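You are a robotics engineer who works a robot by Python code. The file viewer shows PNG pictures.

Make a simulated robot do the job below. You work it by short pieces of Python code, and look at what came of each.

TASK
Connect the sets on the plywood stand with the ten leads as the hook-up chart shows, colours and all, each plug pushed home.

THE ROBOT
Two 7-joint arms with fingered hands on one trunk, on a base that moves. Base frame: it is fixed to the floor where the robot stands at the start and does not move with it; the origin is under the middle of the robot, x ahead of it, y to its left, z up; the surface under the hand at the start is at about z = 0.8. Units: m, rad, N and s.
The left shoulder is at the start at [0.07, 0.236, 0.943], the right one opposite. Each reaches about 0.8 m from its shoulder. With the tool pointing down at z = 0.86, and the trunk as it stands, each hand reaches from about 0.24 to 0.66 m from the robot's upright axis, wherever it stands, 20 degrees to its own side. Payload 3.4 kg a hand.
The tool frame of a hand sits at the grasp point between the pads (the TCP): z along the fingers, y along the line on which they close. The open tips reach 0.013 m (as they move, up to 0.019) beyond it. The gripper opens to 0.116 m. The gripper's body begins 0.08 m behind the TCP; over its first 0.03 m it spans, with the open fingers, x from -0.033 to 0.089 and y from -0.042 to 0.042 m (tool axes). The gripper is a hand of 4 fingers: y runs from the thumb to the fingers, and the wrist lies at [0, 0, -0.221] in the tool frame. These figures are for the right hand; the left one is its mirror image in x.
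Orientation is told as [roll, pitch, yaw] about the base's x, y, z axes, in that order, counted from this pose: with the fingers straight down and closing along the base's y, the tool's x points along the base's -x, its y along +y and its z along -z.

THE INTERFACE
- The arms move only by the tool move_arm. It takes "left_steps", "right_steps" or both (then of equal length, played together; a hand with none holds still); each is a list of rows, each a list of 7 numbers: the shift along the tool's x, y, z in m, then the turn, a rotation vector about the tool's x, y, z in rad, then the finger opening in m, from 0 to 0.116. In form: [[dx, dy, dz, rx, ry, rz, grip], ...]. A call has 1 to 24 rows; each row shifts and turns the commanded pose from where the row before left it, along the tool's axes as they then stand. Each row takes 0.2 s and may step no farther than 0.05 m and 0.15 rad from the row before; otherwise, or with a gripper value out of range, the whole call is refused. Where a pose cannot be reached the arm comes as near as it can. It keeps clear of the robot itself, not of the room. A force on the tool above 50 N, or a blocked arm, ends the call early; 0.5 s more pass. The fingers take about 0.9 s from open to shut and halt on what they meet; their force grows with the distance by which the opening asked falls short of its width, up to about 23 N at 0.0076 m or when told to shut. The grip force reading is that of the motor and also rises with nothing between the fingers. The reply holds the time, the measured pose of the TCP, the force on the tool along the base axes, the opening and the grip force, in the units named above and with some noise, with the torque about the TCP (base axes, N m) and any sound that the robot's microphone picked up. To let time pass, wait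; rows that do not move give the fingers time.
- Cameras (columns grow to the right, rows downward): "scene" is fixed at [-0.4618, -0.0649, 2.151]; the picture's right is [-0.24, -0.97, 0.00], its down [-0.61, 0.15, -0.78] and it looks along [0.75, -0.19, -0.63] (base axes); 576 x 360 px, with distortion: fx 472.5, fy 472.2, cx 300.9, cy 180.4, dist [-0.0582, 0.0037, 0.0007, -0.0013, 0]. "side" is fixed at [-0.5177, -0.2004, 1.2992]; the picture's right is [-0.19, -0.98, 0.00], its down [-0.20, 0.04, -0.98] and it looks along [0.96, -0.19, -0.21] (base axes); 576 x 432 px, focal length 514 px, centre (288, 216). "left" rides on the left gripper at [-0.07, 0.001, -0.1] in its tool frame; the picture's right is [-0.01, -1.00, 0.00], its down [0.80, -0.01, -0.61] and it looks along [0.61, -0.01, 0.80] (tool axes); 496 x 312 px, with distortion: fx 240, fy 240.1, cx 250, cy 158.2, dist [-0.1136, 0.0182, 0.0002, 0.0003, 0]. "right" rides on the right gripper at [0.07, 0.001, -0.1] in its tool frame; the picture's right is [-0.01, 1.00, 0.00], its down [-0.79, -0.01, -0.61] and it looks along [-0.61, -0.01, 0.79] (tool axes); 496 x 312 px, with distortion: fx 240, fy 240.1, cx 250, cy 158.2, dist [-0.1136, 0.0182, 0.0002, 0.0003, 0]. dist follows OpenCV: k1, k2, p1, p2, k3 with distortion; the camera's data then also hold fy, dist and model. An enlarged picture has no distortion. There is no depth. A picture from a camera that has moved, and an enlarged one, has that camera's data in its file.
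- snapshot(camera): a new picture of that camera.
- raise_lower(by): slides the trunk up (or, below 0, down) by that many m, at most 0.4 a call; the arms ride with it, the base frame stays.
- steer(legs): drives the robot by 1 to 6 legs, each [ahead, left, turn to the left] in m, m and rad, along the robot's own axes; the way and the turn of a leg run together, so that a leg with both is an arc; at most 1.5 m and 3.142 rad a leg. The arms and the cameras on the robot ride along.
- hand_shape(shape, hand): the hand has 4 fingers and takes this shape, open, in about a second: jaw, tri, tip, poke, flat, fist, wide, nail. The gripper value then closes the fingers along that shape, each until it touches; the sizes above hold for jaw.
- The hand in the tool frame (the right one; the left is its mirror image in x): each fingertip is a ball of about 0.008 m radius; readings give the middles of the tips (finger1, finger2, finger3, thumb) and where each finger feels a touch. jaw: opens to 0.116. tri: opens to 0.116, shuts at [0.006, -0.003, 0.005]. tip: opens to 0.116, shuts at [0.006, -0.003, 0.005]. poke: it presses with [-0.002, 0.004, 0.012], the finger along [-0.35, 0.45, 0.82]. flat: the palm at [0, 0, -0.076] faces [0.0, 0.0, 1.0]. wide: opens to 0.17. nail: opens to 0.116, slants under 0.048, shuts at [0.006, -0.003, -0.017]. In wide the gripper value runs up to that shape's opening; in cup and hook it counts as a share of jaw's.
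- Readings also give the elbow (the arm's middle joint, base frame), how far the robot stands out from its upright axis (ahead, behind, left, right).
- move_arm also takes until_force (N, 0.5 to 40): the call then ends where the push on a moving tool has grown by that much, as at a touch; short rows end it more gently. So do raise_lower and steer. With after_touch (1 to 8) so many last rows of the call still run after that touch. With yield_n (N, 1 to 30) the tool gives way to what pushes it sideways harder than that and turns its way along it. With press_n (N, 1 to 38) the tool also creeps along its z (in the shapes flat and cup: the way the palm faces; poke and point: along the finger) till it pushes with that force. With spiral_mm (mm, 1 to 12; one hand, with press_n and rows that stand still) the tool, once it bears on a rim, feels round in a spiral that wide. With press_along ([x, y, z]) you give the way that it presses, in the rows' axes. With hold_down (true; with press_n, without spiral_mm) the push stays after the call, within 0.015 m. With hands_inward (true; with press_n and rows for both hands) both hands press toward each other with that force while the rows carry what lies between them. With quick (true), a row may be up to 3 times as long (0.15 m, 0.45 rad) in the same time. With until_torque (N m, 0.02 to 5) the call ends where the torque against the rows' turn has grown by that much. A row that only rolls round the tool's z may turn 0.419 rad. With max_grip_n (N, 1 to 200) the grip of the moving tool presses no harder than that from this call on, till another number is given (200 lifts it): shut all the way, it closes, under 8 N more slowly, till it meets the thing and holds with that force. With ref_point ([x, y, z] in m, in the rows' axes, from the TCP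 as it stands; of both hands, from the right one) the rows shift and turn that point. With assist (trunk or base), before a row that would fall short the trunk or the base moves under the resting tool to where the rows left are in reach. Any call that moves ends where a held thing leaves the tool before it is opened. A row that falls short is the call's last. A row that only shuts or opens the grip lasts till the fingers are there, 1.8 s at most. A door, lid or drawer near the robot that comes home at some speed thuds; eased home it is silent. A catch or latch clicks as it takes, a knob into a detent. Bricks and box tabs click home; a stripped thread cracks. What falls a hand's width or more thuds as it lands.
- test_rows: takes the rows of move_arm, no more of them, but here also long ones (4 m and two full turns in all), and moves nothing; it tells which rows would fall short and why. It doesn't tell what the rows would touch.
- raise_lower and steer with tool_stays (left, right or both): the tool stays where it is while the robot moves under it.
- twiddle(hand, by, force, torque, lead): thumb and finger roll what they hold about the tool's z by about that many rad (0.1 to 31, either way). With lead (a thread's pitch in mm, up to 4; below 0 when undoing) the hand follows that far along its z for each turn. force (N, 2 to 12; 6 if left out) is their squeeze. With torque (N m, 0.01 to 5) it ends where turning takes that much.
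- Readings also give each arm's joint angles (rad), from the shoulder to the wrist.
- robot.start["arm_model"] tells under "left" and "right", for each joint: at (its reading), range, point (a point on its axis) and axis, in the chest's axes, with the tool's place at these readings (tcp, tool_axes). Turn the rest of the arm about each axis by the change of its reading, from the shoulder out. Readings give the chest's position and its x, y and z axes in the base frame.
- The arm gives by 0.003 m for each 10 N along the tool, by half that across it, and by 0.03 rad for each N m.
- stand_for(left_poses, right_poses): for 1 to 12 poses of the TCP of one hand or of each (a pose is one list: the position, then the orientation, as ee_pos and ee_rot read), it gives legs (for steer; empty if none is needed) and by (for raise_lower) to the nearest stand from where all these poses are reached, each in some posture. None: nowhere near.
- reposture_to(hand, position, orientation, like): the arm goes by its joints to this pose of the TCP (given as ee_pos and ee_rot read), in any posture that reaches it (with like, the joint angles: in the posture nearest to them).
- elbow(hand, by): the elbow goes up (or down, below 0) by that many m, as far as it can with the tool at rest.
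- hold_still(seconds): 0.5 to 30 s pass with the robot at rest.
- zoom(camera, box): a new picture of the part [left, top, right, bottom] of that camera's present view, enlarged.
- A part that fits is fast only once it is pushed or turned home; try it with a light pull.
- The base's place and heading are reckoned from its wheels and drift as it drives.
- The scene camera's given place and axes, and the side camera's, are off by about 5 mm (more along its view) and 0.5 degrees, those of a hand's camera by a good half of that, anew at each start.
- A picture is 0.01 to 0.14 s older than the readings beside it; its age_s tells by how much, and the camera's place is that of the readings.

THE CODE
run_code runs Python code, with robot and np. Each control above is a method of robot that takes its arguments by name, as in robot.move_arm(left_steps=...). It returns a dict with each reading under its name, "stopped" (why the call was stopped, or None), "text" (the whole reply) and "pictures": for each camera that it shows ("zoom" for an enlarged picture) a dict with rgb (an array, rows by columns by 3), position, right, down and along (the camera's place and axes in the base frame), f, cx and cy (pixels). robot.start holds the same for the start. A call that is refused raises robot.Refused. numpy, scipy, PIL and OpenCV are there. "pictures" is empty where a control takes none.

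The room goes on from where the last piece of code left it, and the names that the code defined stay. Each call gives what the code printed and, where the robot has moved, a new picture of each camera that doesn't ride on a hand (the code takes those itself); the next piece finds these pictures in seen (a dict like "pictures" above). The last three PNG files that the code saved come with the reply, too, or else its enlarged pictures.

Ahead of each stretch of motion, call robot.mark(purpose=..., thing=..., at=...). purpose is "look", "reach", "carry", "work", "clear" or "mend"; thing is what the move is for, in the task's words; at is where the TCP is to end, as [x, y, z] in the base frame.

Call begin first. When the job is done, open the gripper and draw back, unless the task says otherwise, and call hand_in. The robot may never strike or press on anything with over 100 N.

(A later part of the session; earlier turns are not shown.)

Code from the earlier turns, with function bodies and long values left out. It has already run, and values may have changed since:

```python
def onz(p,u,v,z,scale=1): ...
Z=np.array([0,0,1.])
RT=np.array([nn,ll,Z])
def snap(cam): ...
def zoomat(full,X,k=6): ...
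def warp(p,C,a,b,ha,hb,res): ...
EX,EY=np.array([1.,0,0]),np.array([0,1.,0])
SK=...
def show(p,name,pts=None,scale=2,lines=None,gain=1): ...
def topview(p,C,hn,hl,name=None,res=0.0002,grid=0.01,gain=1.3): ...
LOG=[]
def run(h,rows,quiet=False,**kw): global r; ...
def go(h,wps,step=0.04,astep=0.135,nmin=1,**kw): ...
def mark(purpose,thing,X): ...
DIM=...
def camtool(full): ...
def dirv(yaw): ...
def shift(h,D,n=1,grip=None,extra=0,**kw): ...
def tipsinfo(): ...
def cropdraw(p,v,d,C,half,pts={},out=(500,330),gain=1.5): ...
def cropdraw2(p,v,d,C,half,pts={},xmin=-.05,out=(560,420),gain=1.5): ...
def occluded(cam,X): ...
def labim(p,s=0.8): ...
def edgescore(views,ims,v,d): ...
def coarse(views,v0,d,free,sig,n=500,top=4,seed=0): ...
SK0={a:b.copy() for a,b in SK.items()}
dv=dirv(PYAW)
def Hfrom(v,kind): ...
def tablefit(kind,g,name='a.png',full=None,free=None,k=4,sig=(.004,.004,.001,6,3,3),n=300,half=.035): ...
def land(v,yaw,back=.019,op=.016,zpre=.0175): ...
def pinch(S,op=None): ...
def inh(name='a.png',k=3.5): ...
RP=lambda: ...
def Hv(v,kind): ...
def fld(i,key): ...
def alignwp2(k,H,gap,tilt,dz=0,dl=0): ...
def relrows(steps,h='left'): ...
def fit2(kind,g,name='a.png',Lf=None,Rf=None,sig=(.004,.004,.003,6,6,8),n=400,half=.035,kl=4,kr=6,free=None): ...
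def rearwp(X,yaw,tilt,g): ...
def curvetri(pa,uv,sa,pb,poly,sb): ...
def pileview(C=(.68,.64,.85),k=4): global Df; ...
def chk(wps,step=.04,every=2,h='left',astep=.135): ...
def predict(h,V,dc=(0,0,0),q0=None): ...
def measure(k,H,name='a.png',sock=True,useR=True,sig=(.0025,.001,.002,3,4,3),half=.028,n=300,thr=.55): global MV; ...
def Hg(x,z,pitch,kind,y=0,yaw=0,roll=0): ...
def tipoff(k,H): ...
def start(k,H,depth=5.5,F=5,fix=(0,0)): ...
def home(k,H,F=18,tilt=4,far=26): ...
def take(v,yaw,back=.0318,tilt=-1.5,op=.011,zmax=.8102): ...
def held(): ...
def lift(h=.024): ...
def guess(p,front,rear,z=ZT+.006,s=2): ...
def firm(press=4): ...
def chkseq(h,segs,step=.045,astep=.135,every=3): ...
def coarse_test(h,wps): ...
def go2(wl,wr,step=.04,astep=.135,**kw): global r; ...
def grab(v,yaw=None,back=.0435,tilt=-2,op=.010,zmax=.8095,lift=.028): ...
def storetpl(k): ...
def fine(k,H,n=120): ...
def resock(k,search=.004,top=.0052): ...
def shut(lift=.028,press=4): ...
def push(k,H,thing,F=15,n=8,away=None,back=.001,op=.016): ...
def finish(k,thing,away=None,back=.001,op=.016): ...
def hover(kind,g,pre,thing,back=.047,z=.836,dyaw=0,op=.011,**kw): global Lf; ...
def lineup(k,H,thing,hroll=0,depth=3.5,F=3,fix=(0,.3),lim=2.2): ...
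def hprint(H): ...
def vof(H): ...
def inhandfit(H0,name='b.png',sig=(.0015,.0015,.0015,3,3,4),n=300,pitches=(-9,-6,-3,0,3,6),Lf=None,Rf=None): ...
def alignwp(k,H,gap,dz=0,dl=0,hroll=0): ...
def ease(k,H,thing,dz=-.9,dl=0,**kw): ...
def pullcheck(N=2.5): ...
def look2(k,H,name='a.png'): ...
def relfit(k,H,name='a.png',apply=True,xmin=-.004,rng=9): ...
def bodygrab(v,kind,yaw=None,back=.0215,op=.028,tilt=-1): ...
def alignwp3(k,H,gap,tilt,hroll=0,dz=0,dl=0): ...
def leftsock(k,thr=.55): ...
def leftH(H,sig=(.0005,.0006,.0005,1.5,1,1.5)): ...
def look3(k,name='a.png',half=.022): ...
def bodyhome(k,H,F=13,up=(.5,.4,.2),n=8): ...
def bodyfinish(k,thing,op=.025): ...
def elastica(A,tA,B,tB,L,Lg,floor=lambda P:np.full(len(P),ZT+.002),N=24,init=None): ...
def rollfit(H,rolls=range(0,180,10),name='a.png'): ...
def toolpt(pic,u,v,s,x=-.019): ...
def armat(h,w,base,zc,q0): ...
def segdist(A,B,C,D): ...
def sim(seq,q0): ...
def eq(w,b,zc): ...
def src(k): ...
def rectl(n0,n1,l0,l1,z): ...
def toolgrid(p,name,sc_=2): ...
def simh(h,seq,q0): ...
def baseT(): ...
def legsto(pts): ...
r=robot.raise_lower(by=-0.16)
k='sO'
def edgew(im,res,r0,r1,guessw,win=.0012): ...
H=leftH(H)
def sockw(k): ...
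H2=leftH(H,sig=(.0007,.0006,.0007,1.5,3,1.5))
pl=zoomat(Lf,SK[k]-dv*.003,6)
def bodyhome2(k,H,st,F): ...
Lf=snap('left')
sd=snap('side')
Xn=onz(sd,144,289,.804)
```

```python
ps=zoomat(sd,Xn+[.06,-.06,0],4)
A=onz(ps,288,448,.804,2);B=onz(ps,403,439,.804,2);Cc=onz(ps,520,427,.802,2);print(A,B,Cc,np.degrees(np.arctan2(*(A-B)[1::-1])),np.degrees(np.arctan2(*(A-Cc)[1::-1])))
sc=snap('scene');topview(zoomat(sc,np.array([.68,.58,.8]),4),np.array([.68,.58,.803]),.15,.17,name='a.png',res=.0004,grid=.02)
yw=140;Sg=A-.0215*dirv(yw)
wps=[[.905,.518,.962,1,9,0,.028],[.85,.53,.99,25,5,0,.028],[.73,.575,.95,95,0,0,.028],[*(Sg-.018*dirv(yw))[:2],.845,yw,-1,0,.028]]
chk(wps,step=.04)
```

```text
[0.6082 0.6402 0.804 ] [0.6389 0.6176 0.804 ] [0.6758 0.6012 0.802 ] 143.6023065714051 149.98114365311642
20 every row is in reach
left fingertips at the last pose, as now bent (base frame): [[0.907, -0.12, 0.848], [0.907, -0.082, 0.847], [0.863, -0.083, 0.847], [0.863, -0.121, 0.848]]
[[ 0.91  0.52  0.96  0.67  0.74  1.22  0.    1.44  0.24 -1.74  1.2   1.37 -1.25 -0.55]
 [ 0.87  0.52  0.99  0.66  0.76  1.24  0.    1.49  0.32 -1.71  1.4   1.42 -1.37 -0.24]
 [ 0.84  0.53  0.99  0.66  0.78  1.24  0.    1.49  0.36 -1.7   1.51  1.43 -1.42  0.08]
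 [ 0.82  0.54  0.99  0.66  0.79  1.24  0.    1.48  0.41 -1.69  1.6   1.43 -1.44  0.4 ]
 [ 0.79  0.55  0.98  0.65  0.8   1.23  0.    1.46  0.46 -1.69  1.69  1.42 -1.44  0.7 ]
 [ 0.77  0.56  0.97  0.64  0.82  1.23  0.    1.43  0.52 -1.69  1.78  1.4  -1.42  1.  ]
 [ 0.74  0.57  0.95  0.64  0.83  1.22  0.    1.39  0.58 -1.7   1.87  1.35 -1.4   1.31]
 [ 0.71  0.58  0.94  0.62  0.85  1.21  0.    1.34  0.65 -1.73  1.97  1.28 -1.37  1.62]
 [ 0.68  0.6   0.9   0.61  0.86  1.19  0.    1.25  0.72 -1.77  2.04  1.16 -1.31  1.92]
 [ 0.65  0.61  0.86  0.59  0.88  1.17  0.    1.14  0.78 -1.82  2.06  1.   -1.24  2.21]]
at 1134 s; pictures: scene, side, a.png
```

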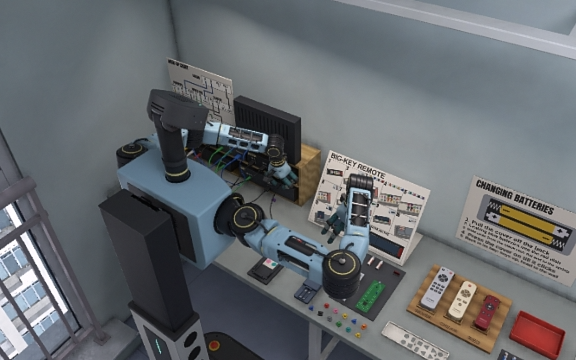

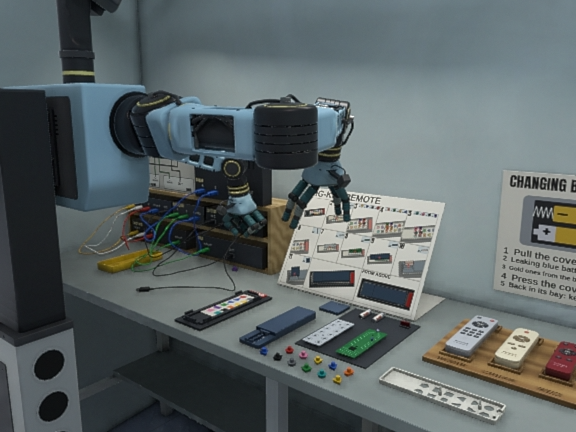

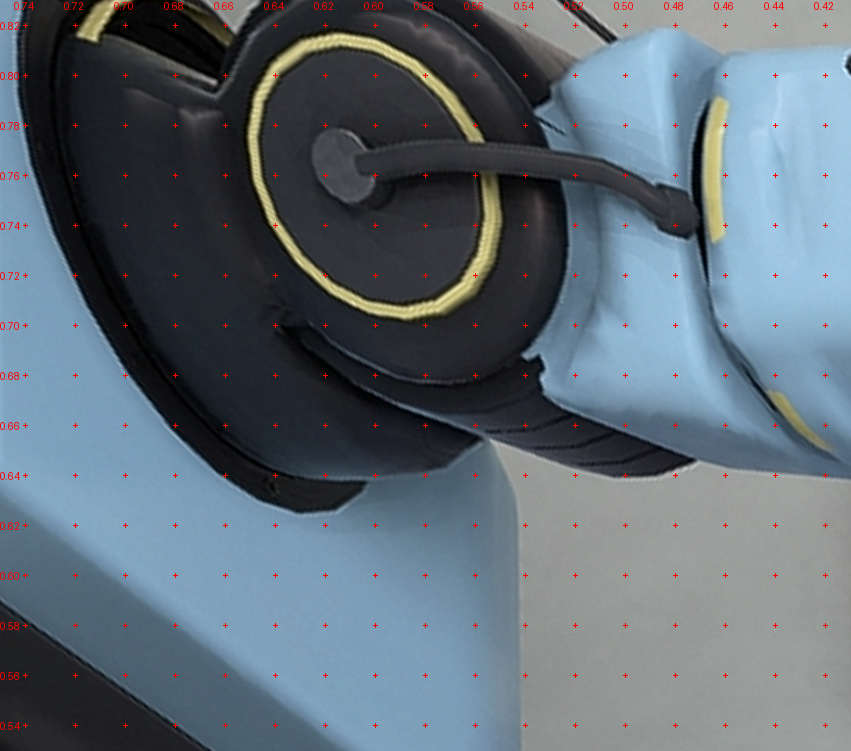

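```python
yw=143;Sg=A-.0215*dirv(yw)
wps=[[.905,.518,.962,1,9,0,.028],[.85,.53,.99,25,5,0,.028],[.73,.575,.95,95,0,0,.028],[*(Sg-.015*dirv(yw))[:2],.842,yw,-1,0,.028]]
mark('reach','black lead',Sg)
go('left',wps,step=.04)
Lf=snap('left');show(Lf,'b.png',scale=2,gain=1.3)
v=tablefit('hdmi',[A[0],A[1],yw],full=Lf,sig=(.008,.008,.001,8,3,3),n=500)
```

```text
t1138.7 [0.6365 0.6243 0.8446] [143.1  -0.9  -0.2] F [-0.7 -0.4  0.1] mean  gap 0.0283 gf 0.2 elb [0.57 0.89 1.16] stop:  ['stops so far: 1, the hardest at 65 N']
on table [  0.6107   0.6512   0.8038 139.1905   0.       0.    ] [(178, 0.11, -0.02)] 0.54
at 1139 s; pictures: scene, side, b.png, a.png
```

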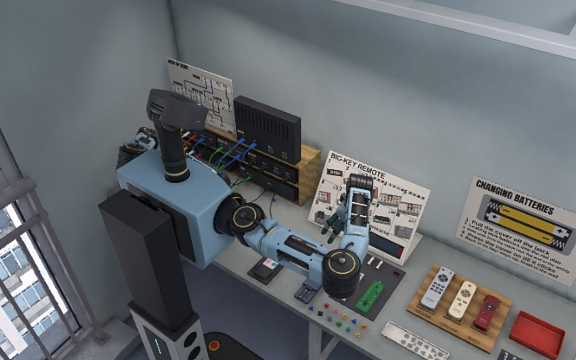

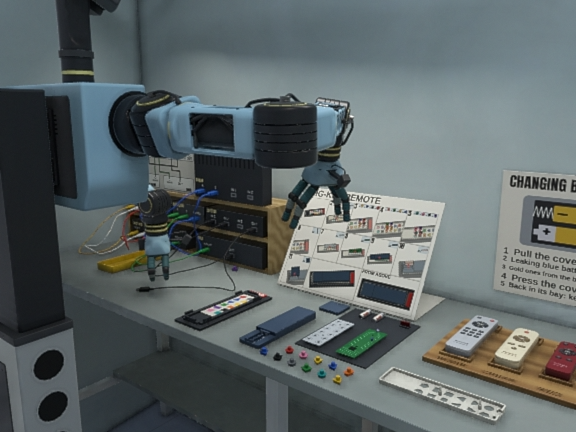

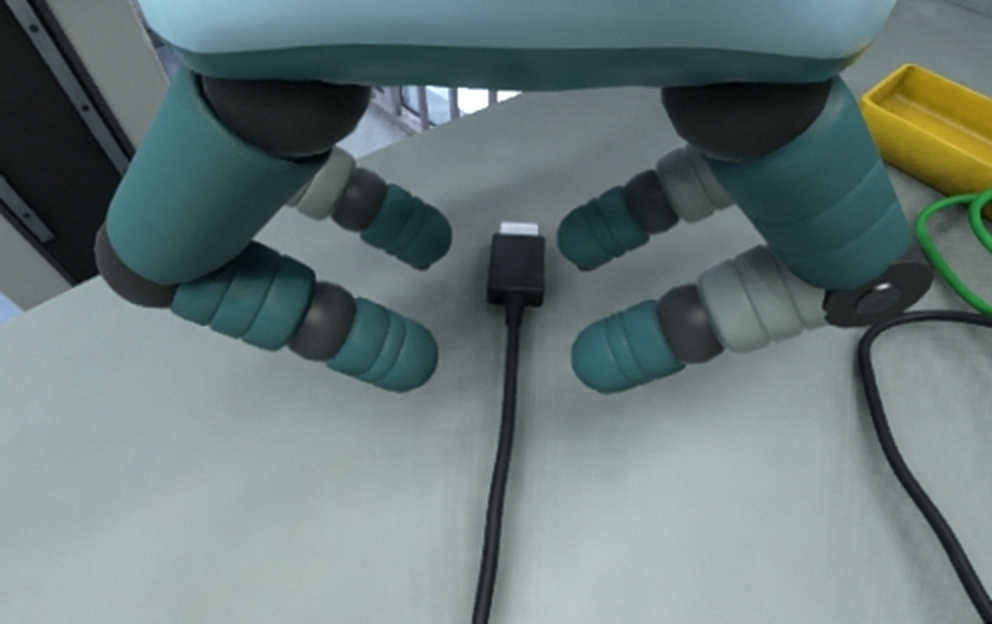

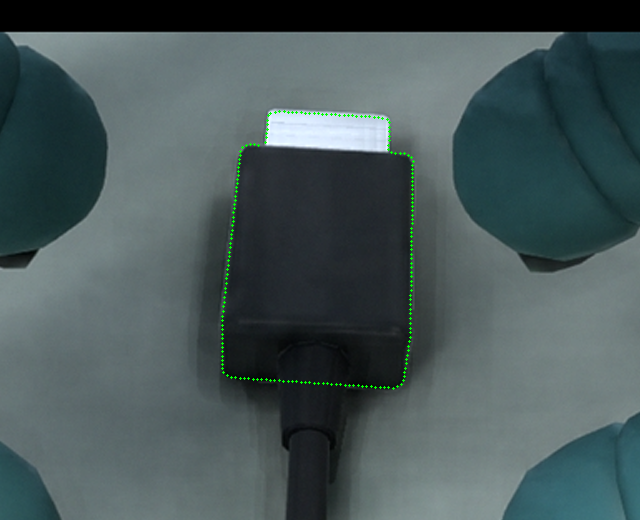

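```python
u=bodygrab(v,'hdmi',yaw=140.5,back=.022,op=.028)
```

```text
t1141.8 [0.6264 0.6359 0.807 ] [140.4  -1.1  -0.1] F [-0.6  0.2  1.6] mean  gap 0.0285 gf 0.2 elb [0.57 0.89 1.15] stop: stopped in row 6 (left hand): the force on the tool changed by as much as was asked; the c ['stops so far: 1, the hardest at 65 N']
   tips [[-0.0194, 0.0227, -0.018], [0.0188, 0.022, -0.0181], [0.0185, -0.0217, -0.0179], [-0.0187, -0.0219, -0.0164]] touch [None, None, [0.0235, -0.0197, -0.0086], None]
on table [  0.6109   0.6491   0.8032 139.3263   0.       0.    ] [(182, 0.14, 0.08)] 0.49
plug front ahead/left of pinch [20.4 -0.4]
at 1142 s; pictures: scene, side, b.png, a.png
```

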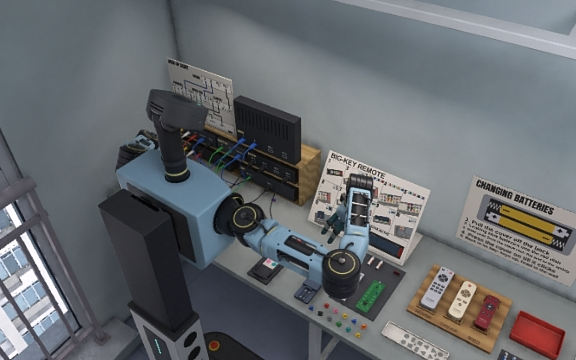

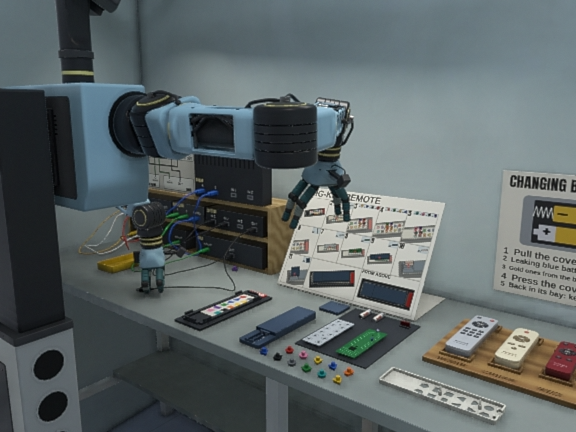

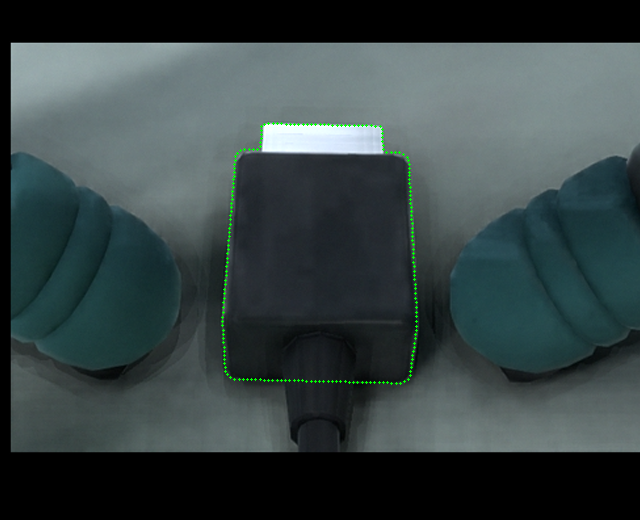

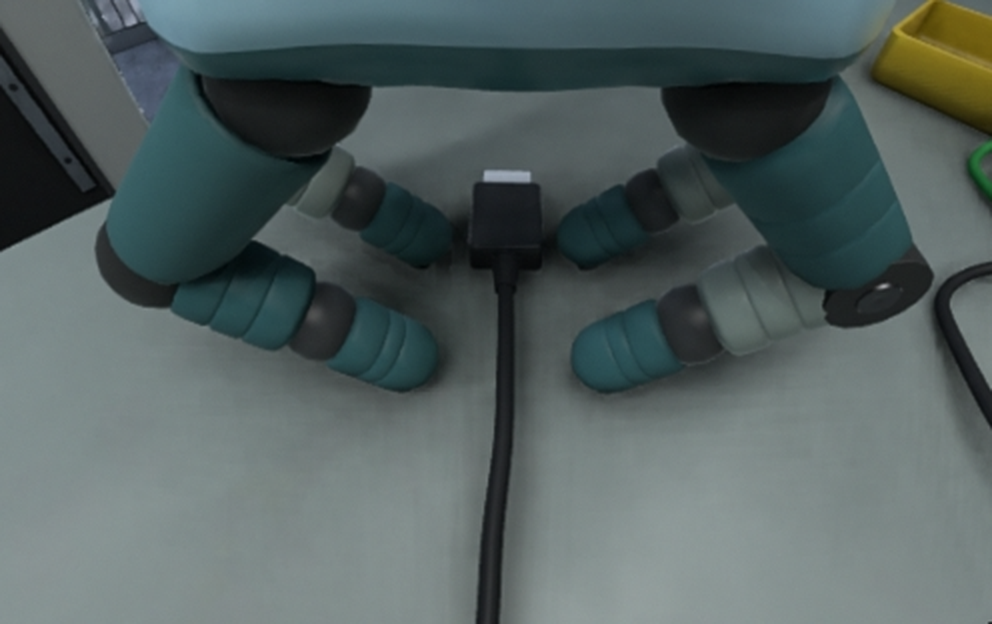

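```python
k='S2';mark('carry','black lead',SK[k]-dv*.021+Z*.003)
shift('left',-dirv(140.4)*.0018,n=1,grip=0.0,press_n=3,max_grip_n=6,extra=2);tipsinfo()
firm(press=3)
H0=leftH(Hg(21,3,1,'hdmi',y=-.5,yaw=0),sig=(.001,.0007,.0007,2,1.5,1.5))
Lf=snap('left');show(Lf,'b.png',scale=2,gain=1.3)
```

```text
t1143.0 [0.6273 0.635  0.8094] [140.3  -1.2  -0.2] F [-0.4 -0.   0.2] mean [-0.1  0.2  1.6] gap 0.0045 gf 0.1 elb [0.57 0.89 1.15] stop:  ['stops so far: 1, the hardest at 65 N']
   tips [[-0.0186, 0.0092, -0.0164], [0.0184, 0.0166, -0.0171], [0.0184, -0.0167, -0.0185], [-0.0182, -0.0067, -0.0166]] touch [None, [0.0207, 0.0135, -0.0127], [0.0208, -0.0134, -0.0119], [-0.0148, -0.0035, -0.0105]]
t1144.2 [0.6277 0.6351 0.8083] [140.4  -1.   -0.1] F [-0.7  1.3  3.1] mean [-0.   0.4  1.2] gap 0.0017 gf 22.2 elb [0.57 0.88 1.15] stop:  ['stops so far: 1, the hardest at 65 N']
   tips [[-0.0193, 0.006, -0.0179], [0.0188, 0.0153, -0.018], [0.0191, -0.0156, -0.0182], [-0.019, -0.004, -0.0177]] touch [None, [0.0196, 0.0101, -0.0182], [0.0184, -0.0101, -0.017], None]
in hand [22.8 -0.7  4.4] [ 0.7  2.6 -0.1]
[(128, 0.06, -0.02)] 0.48
at 1144 s; pictures: scene, side, b.png
```

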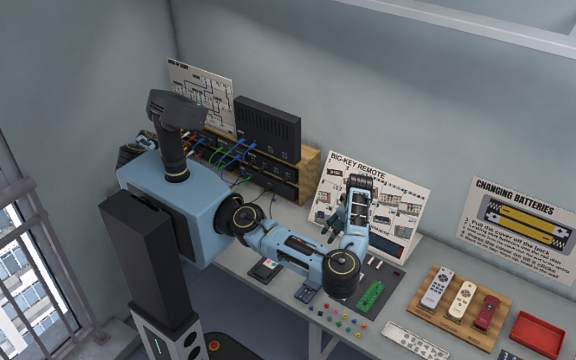

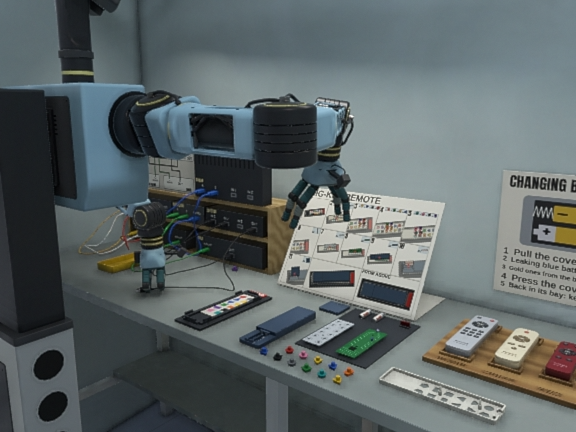

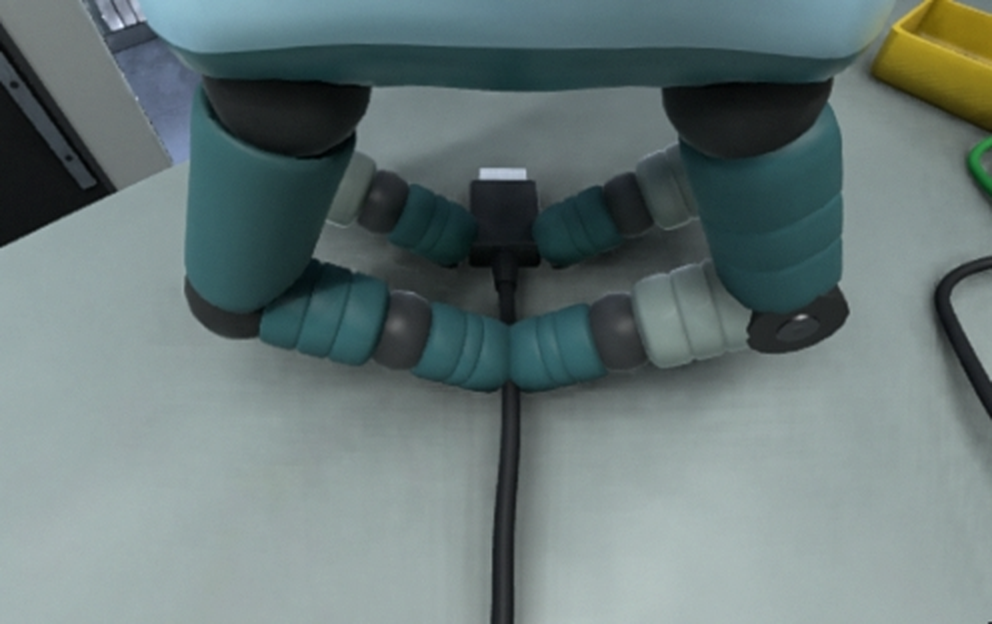

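```python
print(SK['sO']-SK0['sO']);SK[k]=SK0[k]+np.array([.002,-.0008,0])
H=Hg(21.6,3.3,2.2,'hdmi',y=-.6,yaw=.6)
w=alignwp3(k,H,.03,2.5,0,dz=.003)
wps=[[.628,.635,.825,140,-1,0,0],[.645,.635,.88,125,0,0,0],[.72,.62,.975,72,1,0,0],[.82,.565,1.028,18,2,0,0],w]
chk(wps,step=.028,astep=.125)
go('left',wps,step=.028,astep=.125);tipsinfo()
leftsock(k);H=leftH(H)
Lf=snap('left');pl=zoomat(Lf,SK[k]-dv*.012,4.5);im=warp(pl,SK[k],-EY,-Z,.016,.010,.00005);print('socket',edgew(im,.00005,130,200,.024),tipoff(k,H))
show(Lf,'b.png',scale=2,gain=1.3,pts={k:SK[k]})
Rf=snap('right');show(Rf,'c.png',scale=2,gain=1.3,pts={k:SK[k]})
cropdraw2(pl,vof(H),DIM['hdmi'],SK[k]-dv*.015,.025,{k:SK[k]},-.03,out=(800,600)).save('a.png')
```

```text
[0.0023 0.0002 0.0007]
22 every row is in reach
left fingertips at the last pose, as now bent (base frame): [[0.945, -0.298, 1.032], [0.963, -0.333, 1.033], [0.986, -0.313, 1.033], [0.953, -0.291, 1.031]]
[[ 0.63  0.64  0.82  0.57  0.89  1.16  0.    1.06  0.83 -1.87  2.04  0.9  -1.16  2.27]
 [ 0.64  0.64  0.87  0.58  0.89  1.19  0.    1.18  0.85 -1.85  2.13  1.03 -1.24  2.07]
 [ 0.66  0.63  0.9   0.58  0.89  1.2   0.    1.28  0.85 -1.83  2.15  1.14 -1.3   1.81]
 [ 0.68  0.63  0.93  0.59  0.89  1.22  0.    1.36  0.83 -1.81  2.14  1.23 -1.33  1.55]
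 [ 0.7   0.63  0.95  0.6   0.88  1.23  0.    1.42  0.81 -1.79  2.12  1.31 -1.37  1.29]
 [ 0.72  0.62  0.97  0.61  0.88  1.24  0.    1.47  0.77 -1.77  2.07  1.37 -1.39  1.02]
 [ 0.74  0.61  0.99  0.61  0.87  1.25  0.    1.51  0.74 -1.75  2.01  1.43 -1.41  0.74]
 [ 0.76  0.6   1.01  0.62  0.86  1.26  0.    1.55  0.68 -1.72  1.94  1.47 -1.43  0.47]
 [ 0.79  0.58  1.02  0.63  0.84  1.26  0.    1.57  0.61 -1.71  1.83  1.5  -1.45  0.19]
 [ 0.82  0.56  1.03  0.65  0.82  1.27  0.    1.58  0.52 -1.69  1.68  1.53 -1.45 -0.12]
 [ 0.87  0.54  1.03  0.66  0.78  1.27  0.    1.57  0.37 -1.67  1.42  1.55 -1.45 -0.47]]
t1149.2 [0.8782 0.5266 1.0323] [ 0.6  2.4 -0.1] F [-0.2  0.3 -0.7] mean  gap 0.0015 gf 22.0 elb [0.66 0.77 1.26] stop:  ['stops so far: 1, the hardest at 65 N']
   tips [[-0.0193, 0.006, -0.0179], [0.0188, 0.0153, -0.018], [0.0191, -0.0156, -0.0182], [-0.019, -0.004, -0.0177]] touch [None, [0.0196, 0.0101, -0.0179], [0.0189, -0.0104, -0.0184], None]
socket moved [-0.1  1.4 -0.2]
in hand [22.  -0.8  4.4] [0.7 0.3 0.6]
[(127, 0.07, -0.0)] 0.39
socket [24.31  0.02] (array([30.6974,  5.9826, -0.069 ]), np.float64(2.6551509777035016))
at 1149 s; pictures: scene, side, b.png, c.png, a.png
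```

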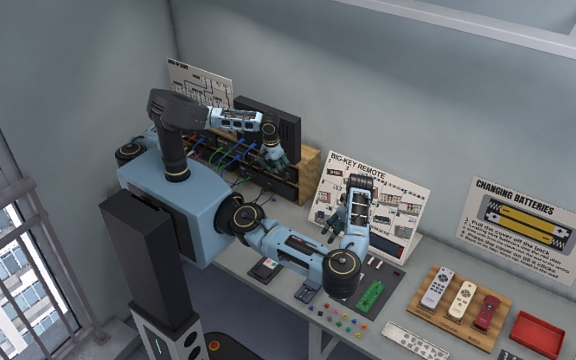

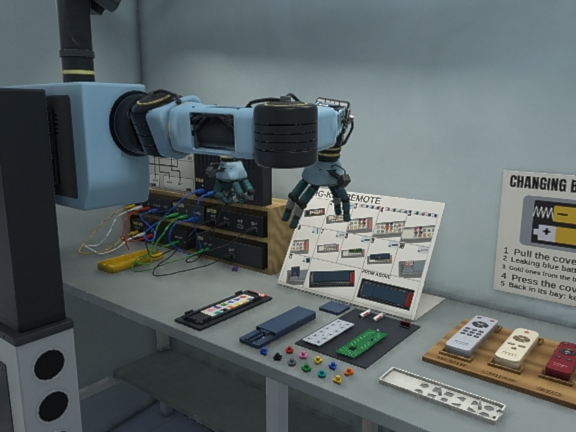

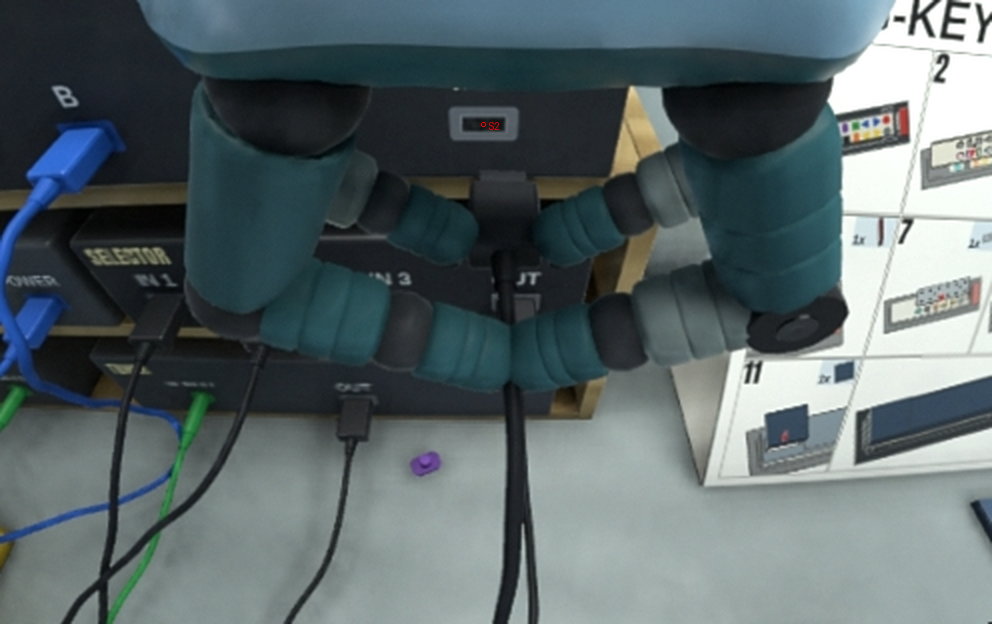

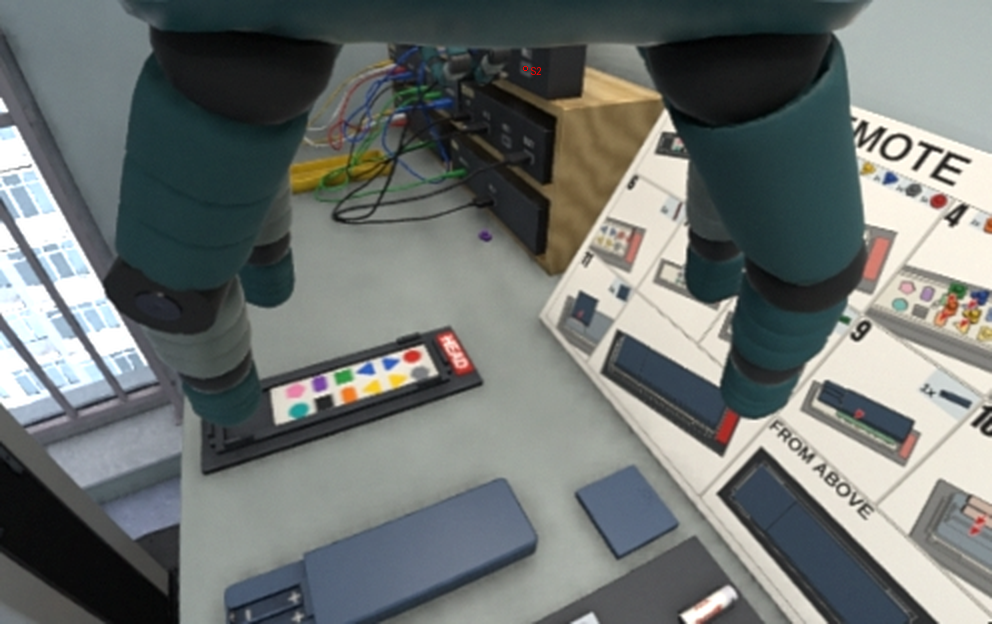

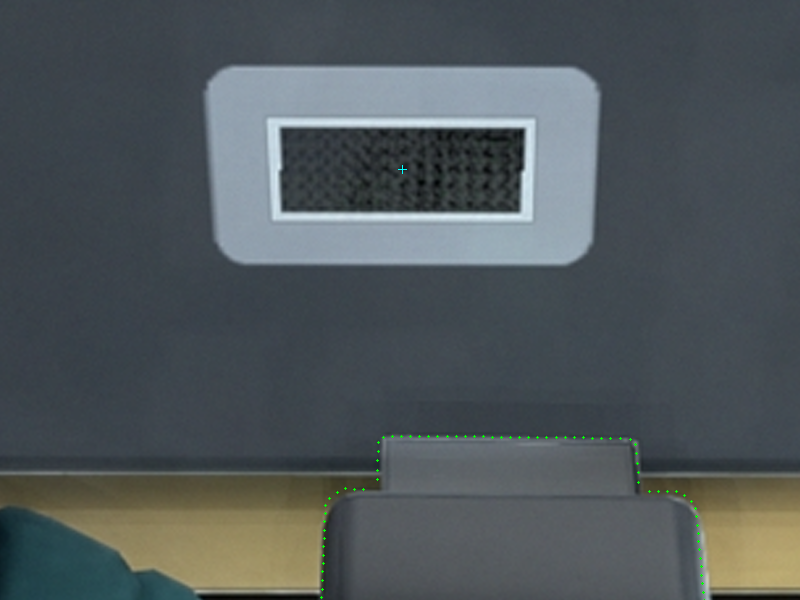

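```python
def tonguew(H):
    Lf=snap('left');P,R=camtool(Lf);Rp=R@H['R'];Fp=P+R@H['front'];pl=zoomat(Lf,Fp,4.5)
    im2=warp(pl,Fp+Rp[:,2]*.002,-Rp[:,1],-Rp[:,0],.016,.010,.00005);return edgew(im2,.00005,50,110,.014)
print([tonguew(H) for i in range(3)])
dr=SK[k]-pl['position'];L_=np.linalg.norm(dr);dr/=L_
SK[k]=SK[k]+dr*L_*(24.02/24.31-1);storetpl(k);print(SK[k])
for i in range(3): Ht=leftH(H)
```

```text
[array([13.93,  0.17]), array([13.93,  0.17]), array([13.93,  0.17])]
[0.9378 0.5344 1.0301]
in hand [22.1 -0.8  4.5] [0.7 0.4 0.4]
[(128, 0.09, -0.0)] 0.47
in hand [22.1 -0.7  4.5] [0.6 0.4 0.3]
[(129, 0.08, 0.0)] 0.47
in hand [22.  -0.7  4.4] [0.6 0.3 0.2]
[(128, 0.08, 0.0)] 0.46
at 1149 s; pictures: 3694_zoom.png, 3696_zoom.png, 3698_zoom.png
```

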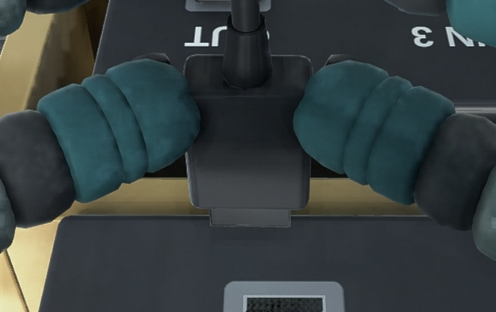

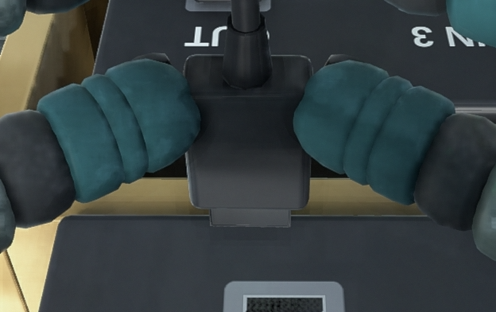

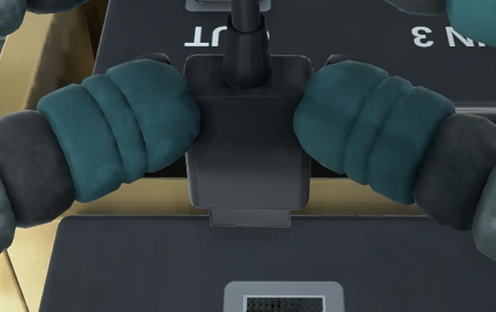

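```python
H=Hg(21.4,3.95,.5,'hdmi',y=-.7,yaw=.6,roll=.3);print(tonguew(H))
mark('work','black lead',SK[k]-dv*.0214+Z*.004)
w=alignwp3(k,H,.004,2.5,0);print(np.round(w,4))
go('left',[w],step=.009,astep=.05,until_force=5)
resock(k);print(tipoff(k,H))
pl=sockw(k)
cropdraw2(pl,vof(H),DIM['hdmi'],SK[k]-dv*.005,.02,{k:SK[k]},-.03,out=(800,600)).save('a.png')
Rf=snap('right');show(zoomat(Rf,SK[k]-dv*.01,6),'b.png',scale=2,gain=1.6)
```

```text
[13.85  0.08]
[0.9035 0.5331 1.0328 0.6992 2.5    0.     0.    ]
t1150.9 [0.9052 0.533  1.0317] [ 0.7  2.6 -0.1] F [-0.2  0.3 -1.2] mean  gap 0.0015 gf 21.8 elb [0.67 0.76 1.26] stop:  ['stops so far: 1, the hardest at 65 N']
socket re-found, moved [ 0.3 -0.3  0.4] 0.95
(array([ 2.5521, -0.1995,  1.4644]), np.float64(3.0666901123409303))
socket [23.74  0.03]
at 1151 s; pictures: scene, side, a.png, b.png
```

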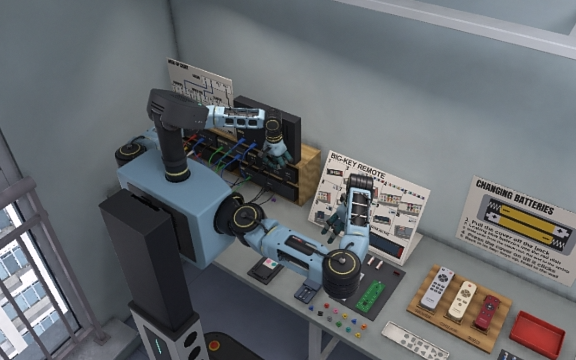

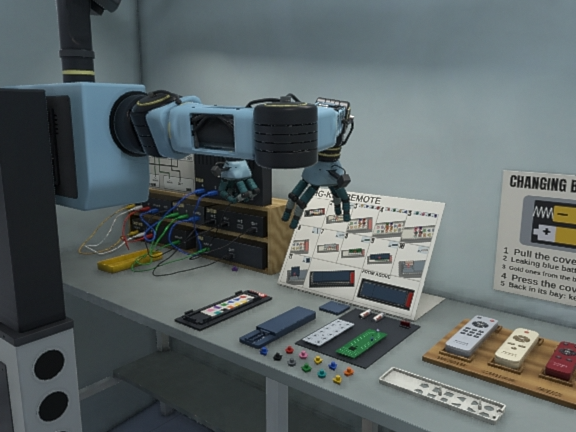

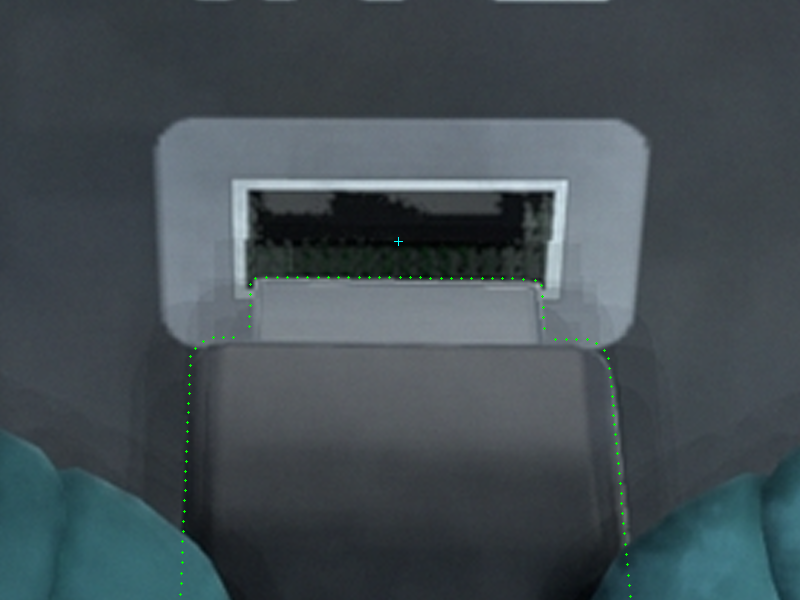

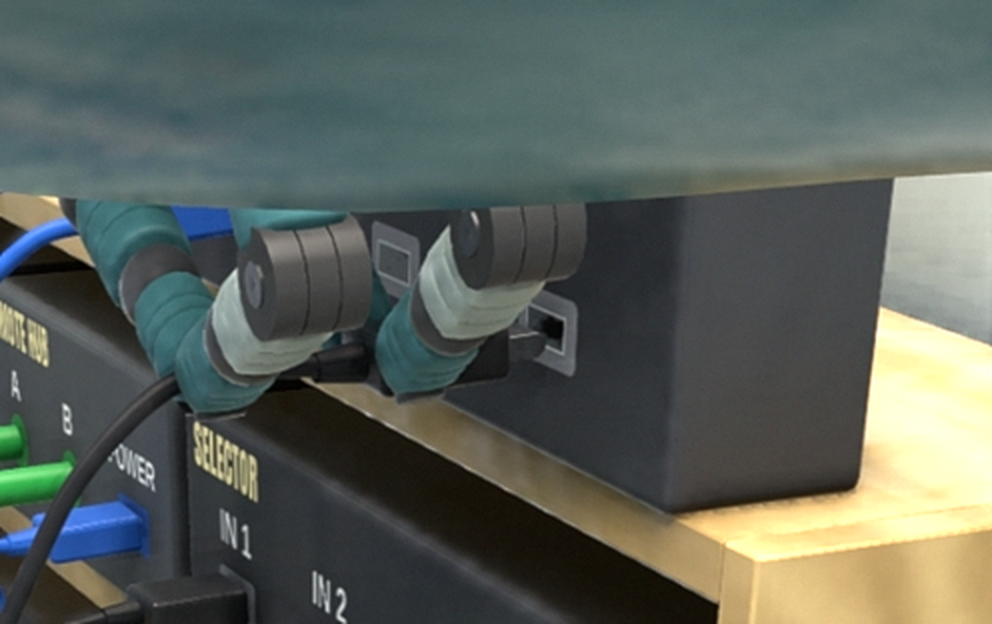

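```python
t,dr=relfit(k,H,apply=False,rng=6,xmin=-.003)
Rf=snap('right');pr=zoomat(Rf,SK[k],6);cropdraw(pr,None,None,SK[k]-dv*.004,.018,{},(900,700),2.4).save('b.png')
```

```text
right cam: socket off [-8.1 -2.5] 0.67 plug off 4.9 -1.2 0.34 -> along left ray -11.2 mm, across 6.6
at 1151 s; pictures: a.png, b.png
```

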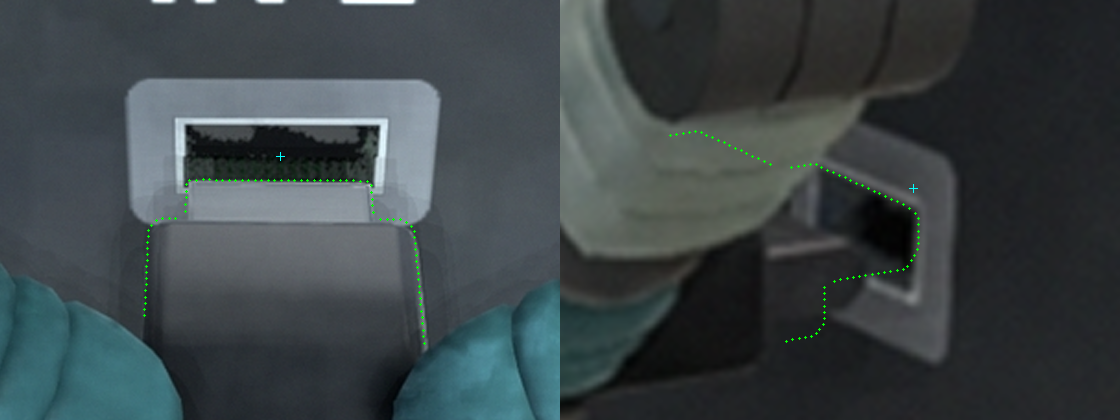

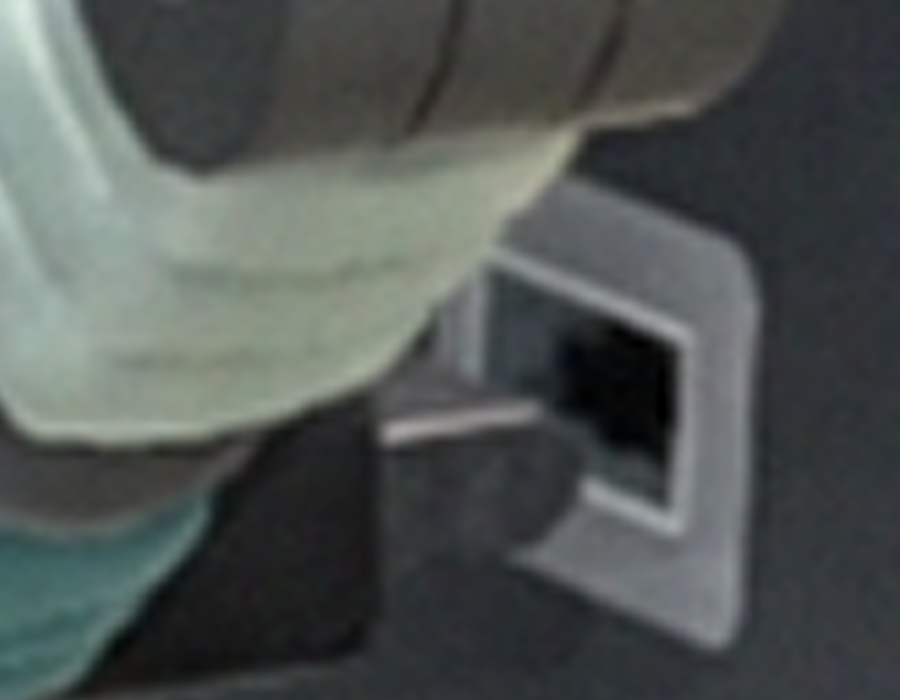

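```python
run('left',relrows([(.7,-.1,.9,0),(1.1,0,.6,0),(1.3,0,.1,0),(1.3,0,0,.4),(1.3,0,.1,.6),(1.3,0,.2,.8)]),until_force=6);tipsinfo()
print(tipoff(k,H));pl=sockw(k)
cropdraw2(pl,vof(H),DIM['hdmi'],SK[k]-dv*.005,.02,{k:SK[k]},-.03,out=(800,600)).save('a.png')
Rf=snap('right');pr=zoomat(Rf,SK[k],6);cropdraw(pr,None,None,SK[k]-dv*.004,.018,{},(900,700),2.4).save('b.png')
```

```text
t1152.6 [0.9107 0.5315 1.0337] [0.6 4.4 0.1] F [-4.   0.5 -0.4] mean  gap 0.0015 gf 21.9 elb [0.66 0.76 1.26] stop:  ['stops so far: 1, the hardest at 65 N']
   tips [[-0.0193, 0.006, -0.0179], [0.0188, 0.0153, -0.018], [0.0191, -0.0156, -0.0182], [-0.019, -0.004, -0.0177]] touch [None, [0.0179, 0.0095, -0.0184], [0.0185, -0.0099, -0.0174], None]
(array([-2.9545,  1.5109, -1.4947]), np.float64(4.905225798119629))
socket [23.77  0.91]
at 1155 s; pictures: scene, side, a.png, b.png
```

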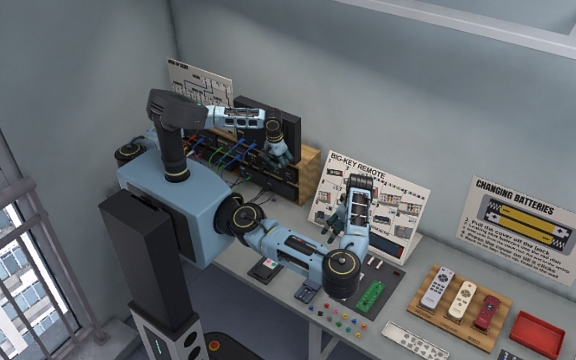

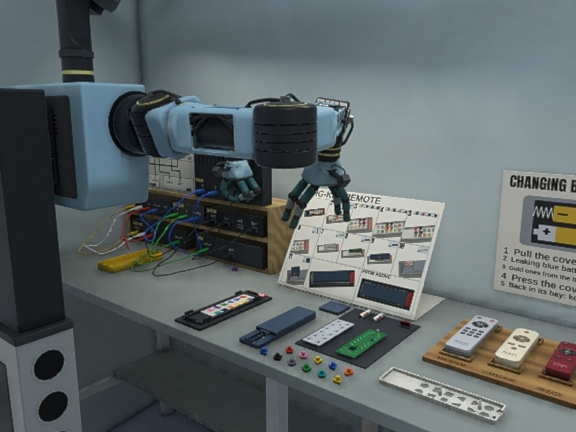

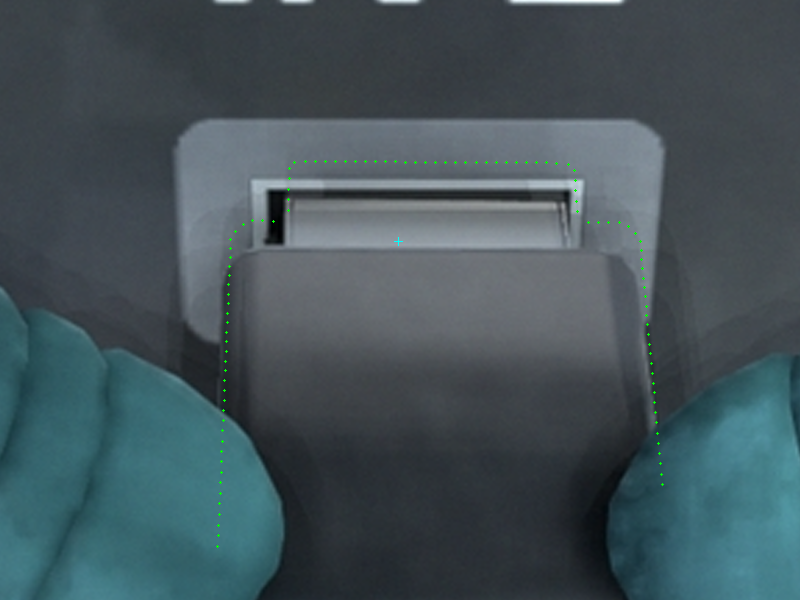

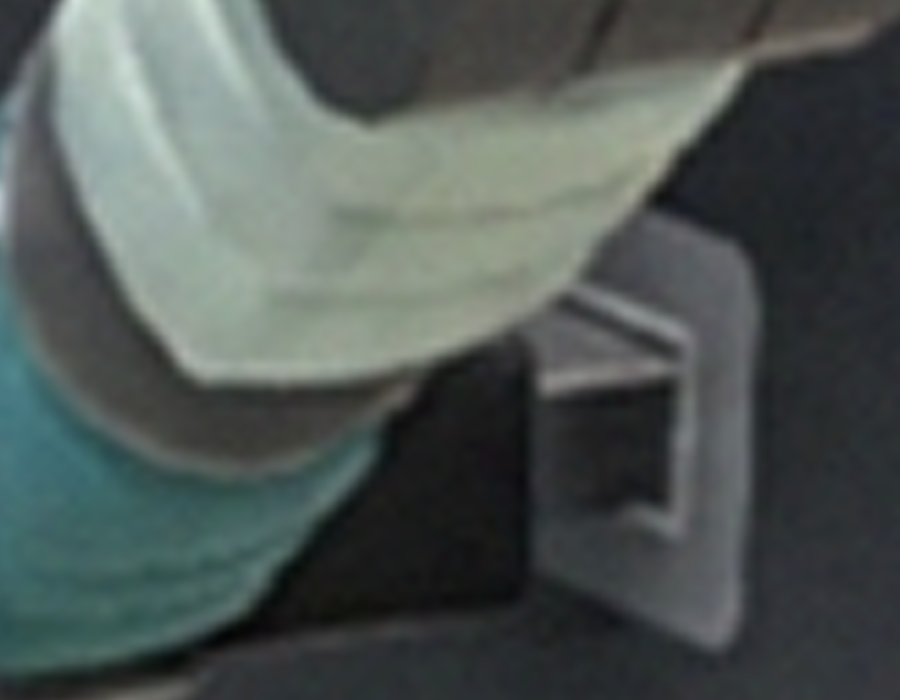

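```python
bodyhome2(k,H,[(1.4,.4,.4,1.2),(1.4,.1,.3,1.1),(1.4,0,.2,1.0),(1.4,0,.1,.9),(1.4,0,0,.6),(1.4,0,0,.2),(1.4,0,0,.1),(1.0,0,0,0)],10.5)
Rf=snap('right');pr=zoomat(Rf,SK[k],6);cropdraw(pr,None,None,SK[k]-dv*.004,.018,{},(900,700),2.4).save('b.png')
```

```text
t1157.1 [0.9186 0.533  1.0341] [ 0.3  9.6 -0. ] F [-12.9   0.6  -2.8] mean  gap 0.0016 gf 22.4 elb [0.67 0.76 1.26] stop:  ['heard: snap', 'stops so far: 1, the hardest at 65 N']
(array([-10.9474,   0.3612,  -4.4468]), np.float64(10.068670428098713))
   tips [[-0.0193, 0.006, -0.0179], [0.0188, 0.0153, -0.018], [0.0191, -0.0156, -0.0182], [-0.019, -0.004, -0.0177]] touch [None, [0.0189, 0.0104, -0.0178], [0.0188, -0.0094, -0.0178], None]
[ 0.0043 -0.1486  0.04  ] ['heard: snap']
at 1157 s; pictures: scene, side, a.png, b.png
```

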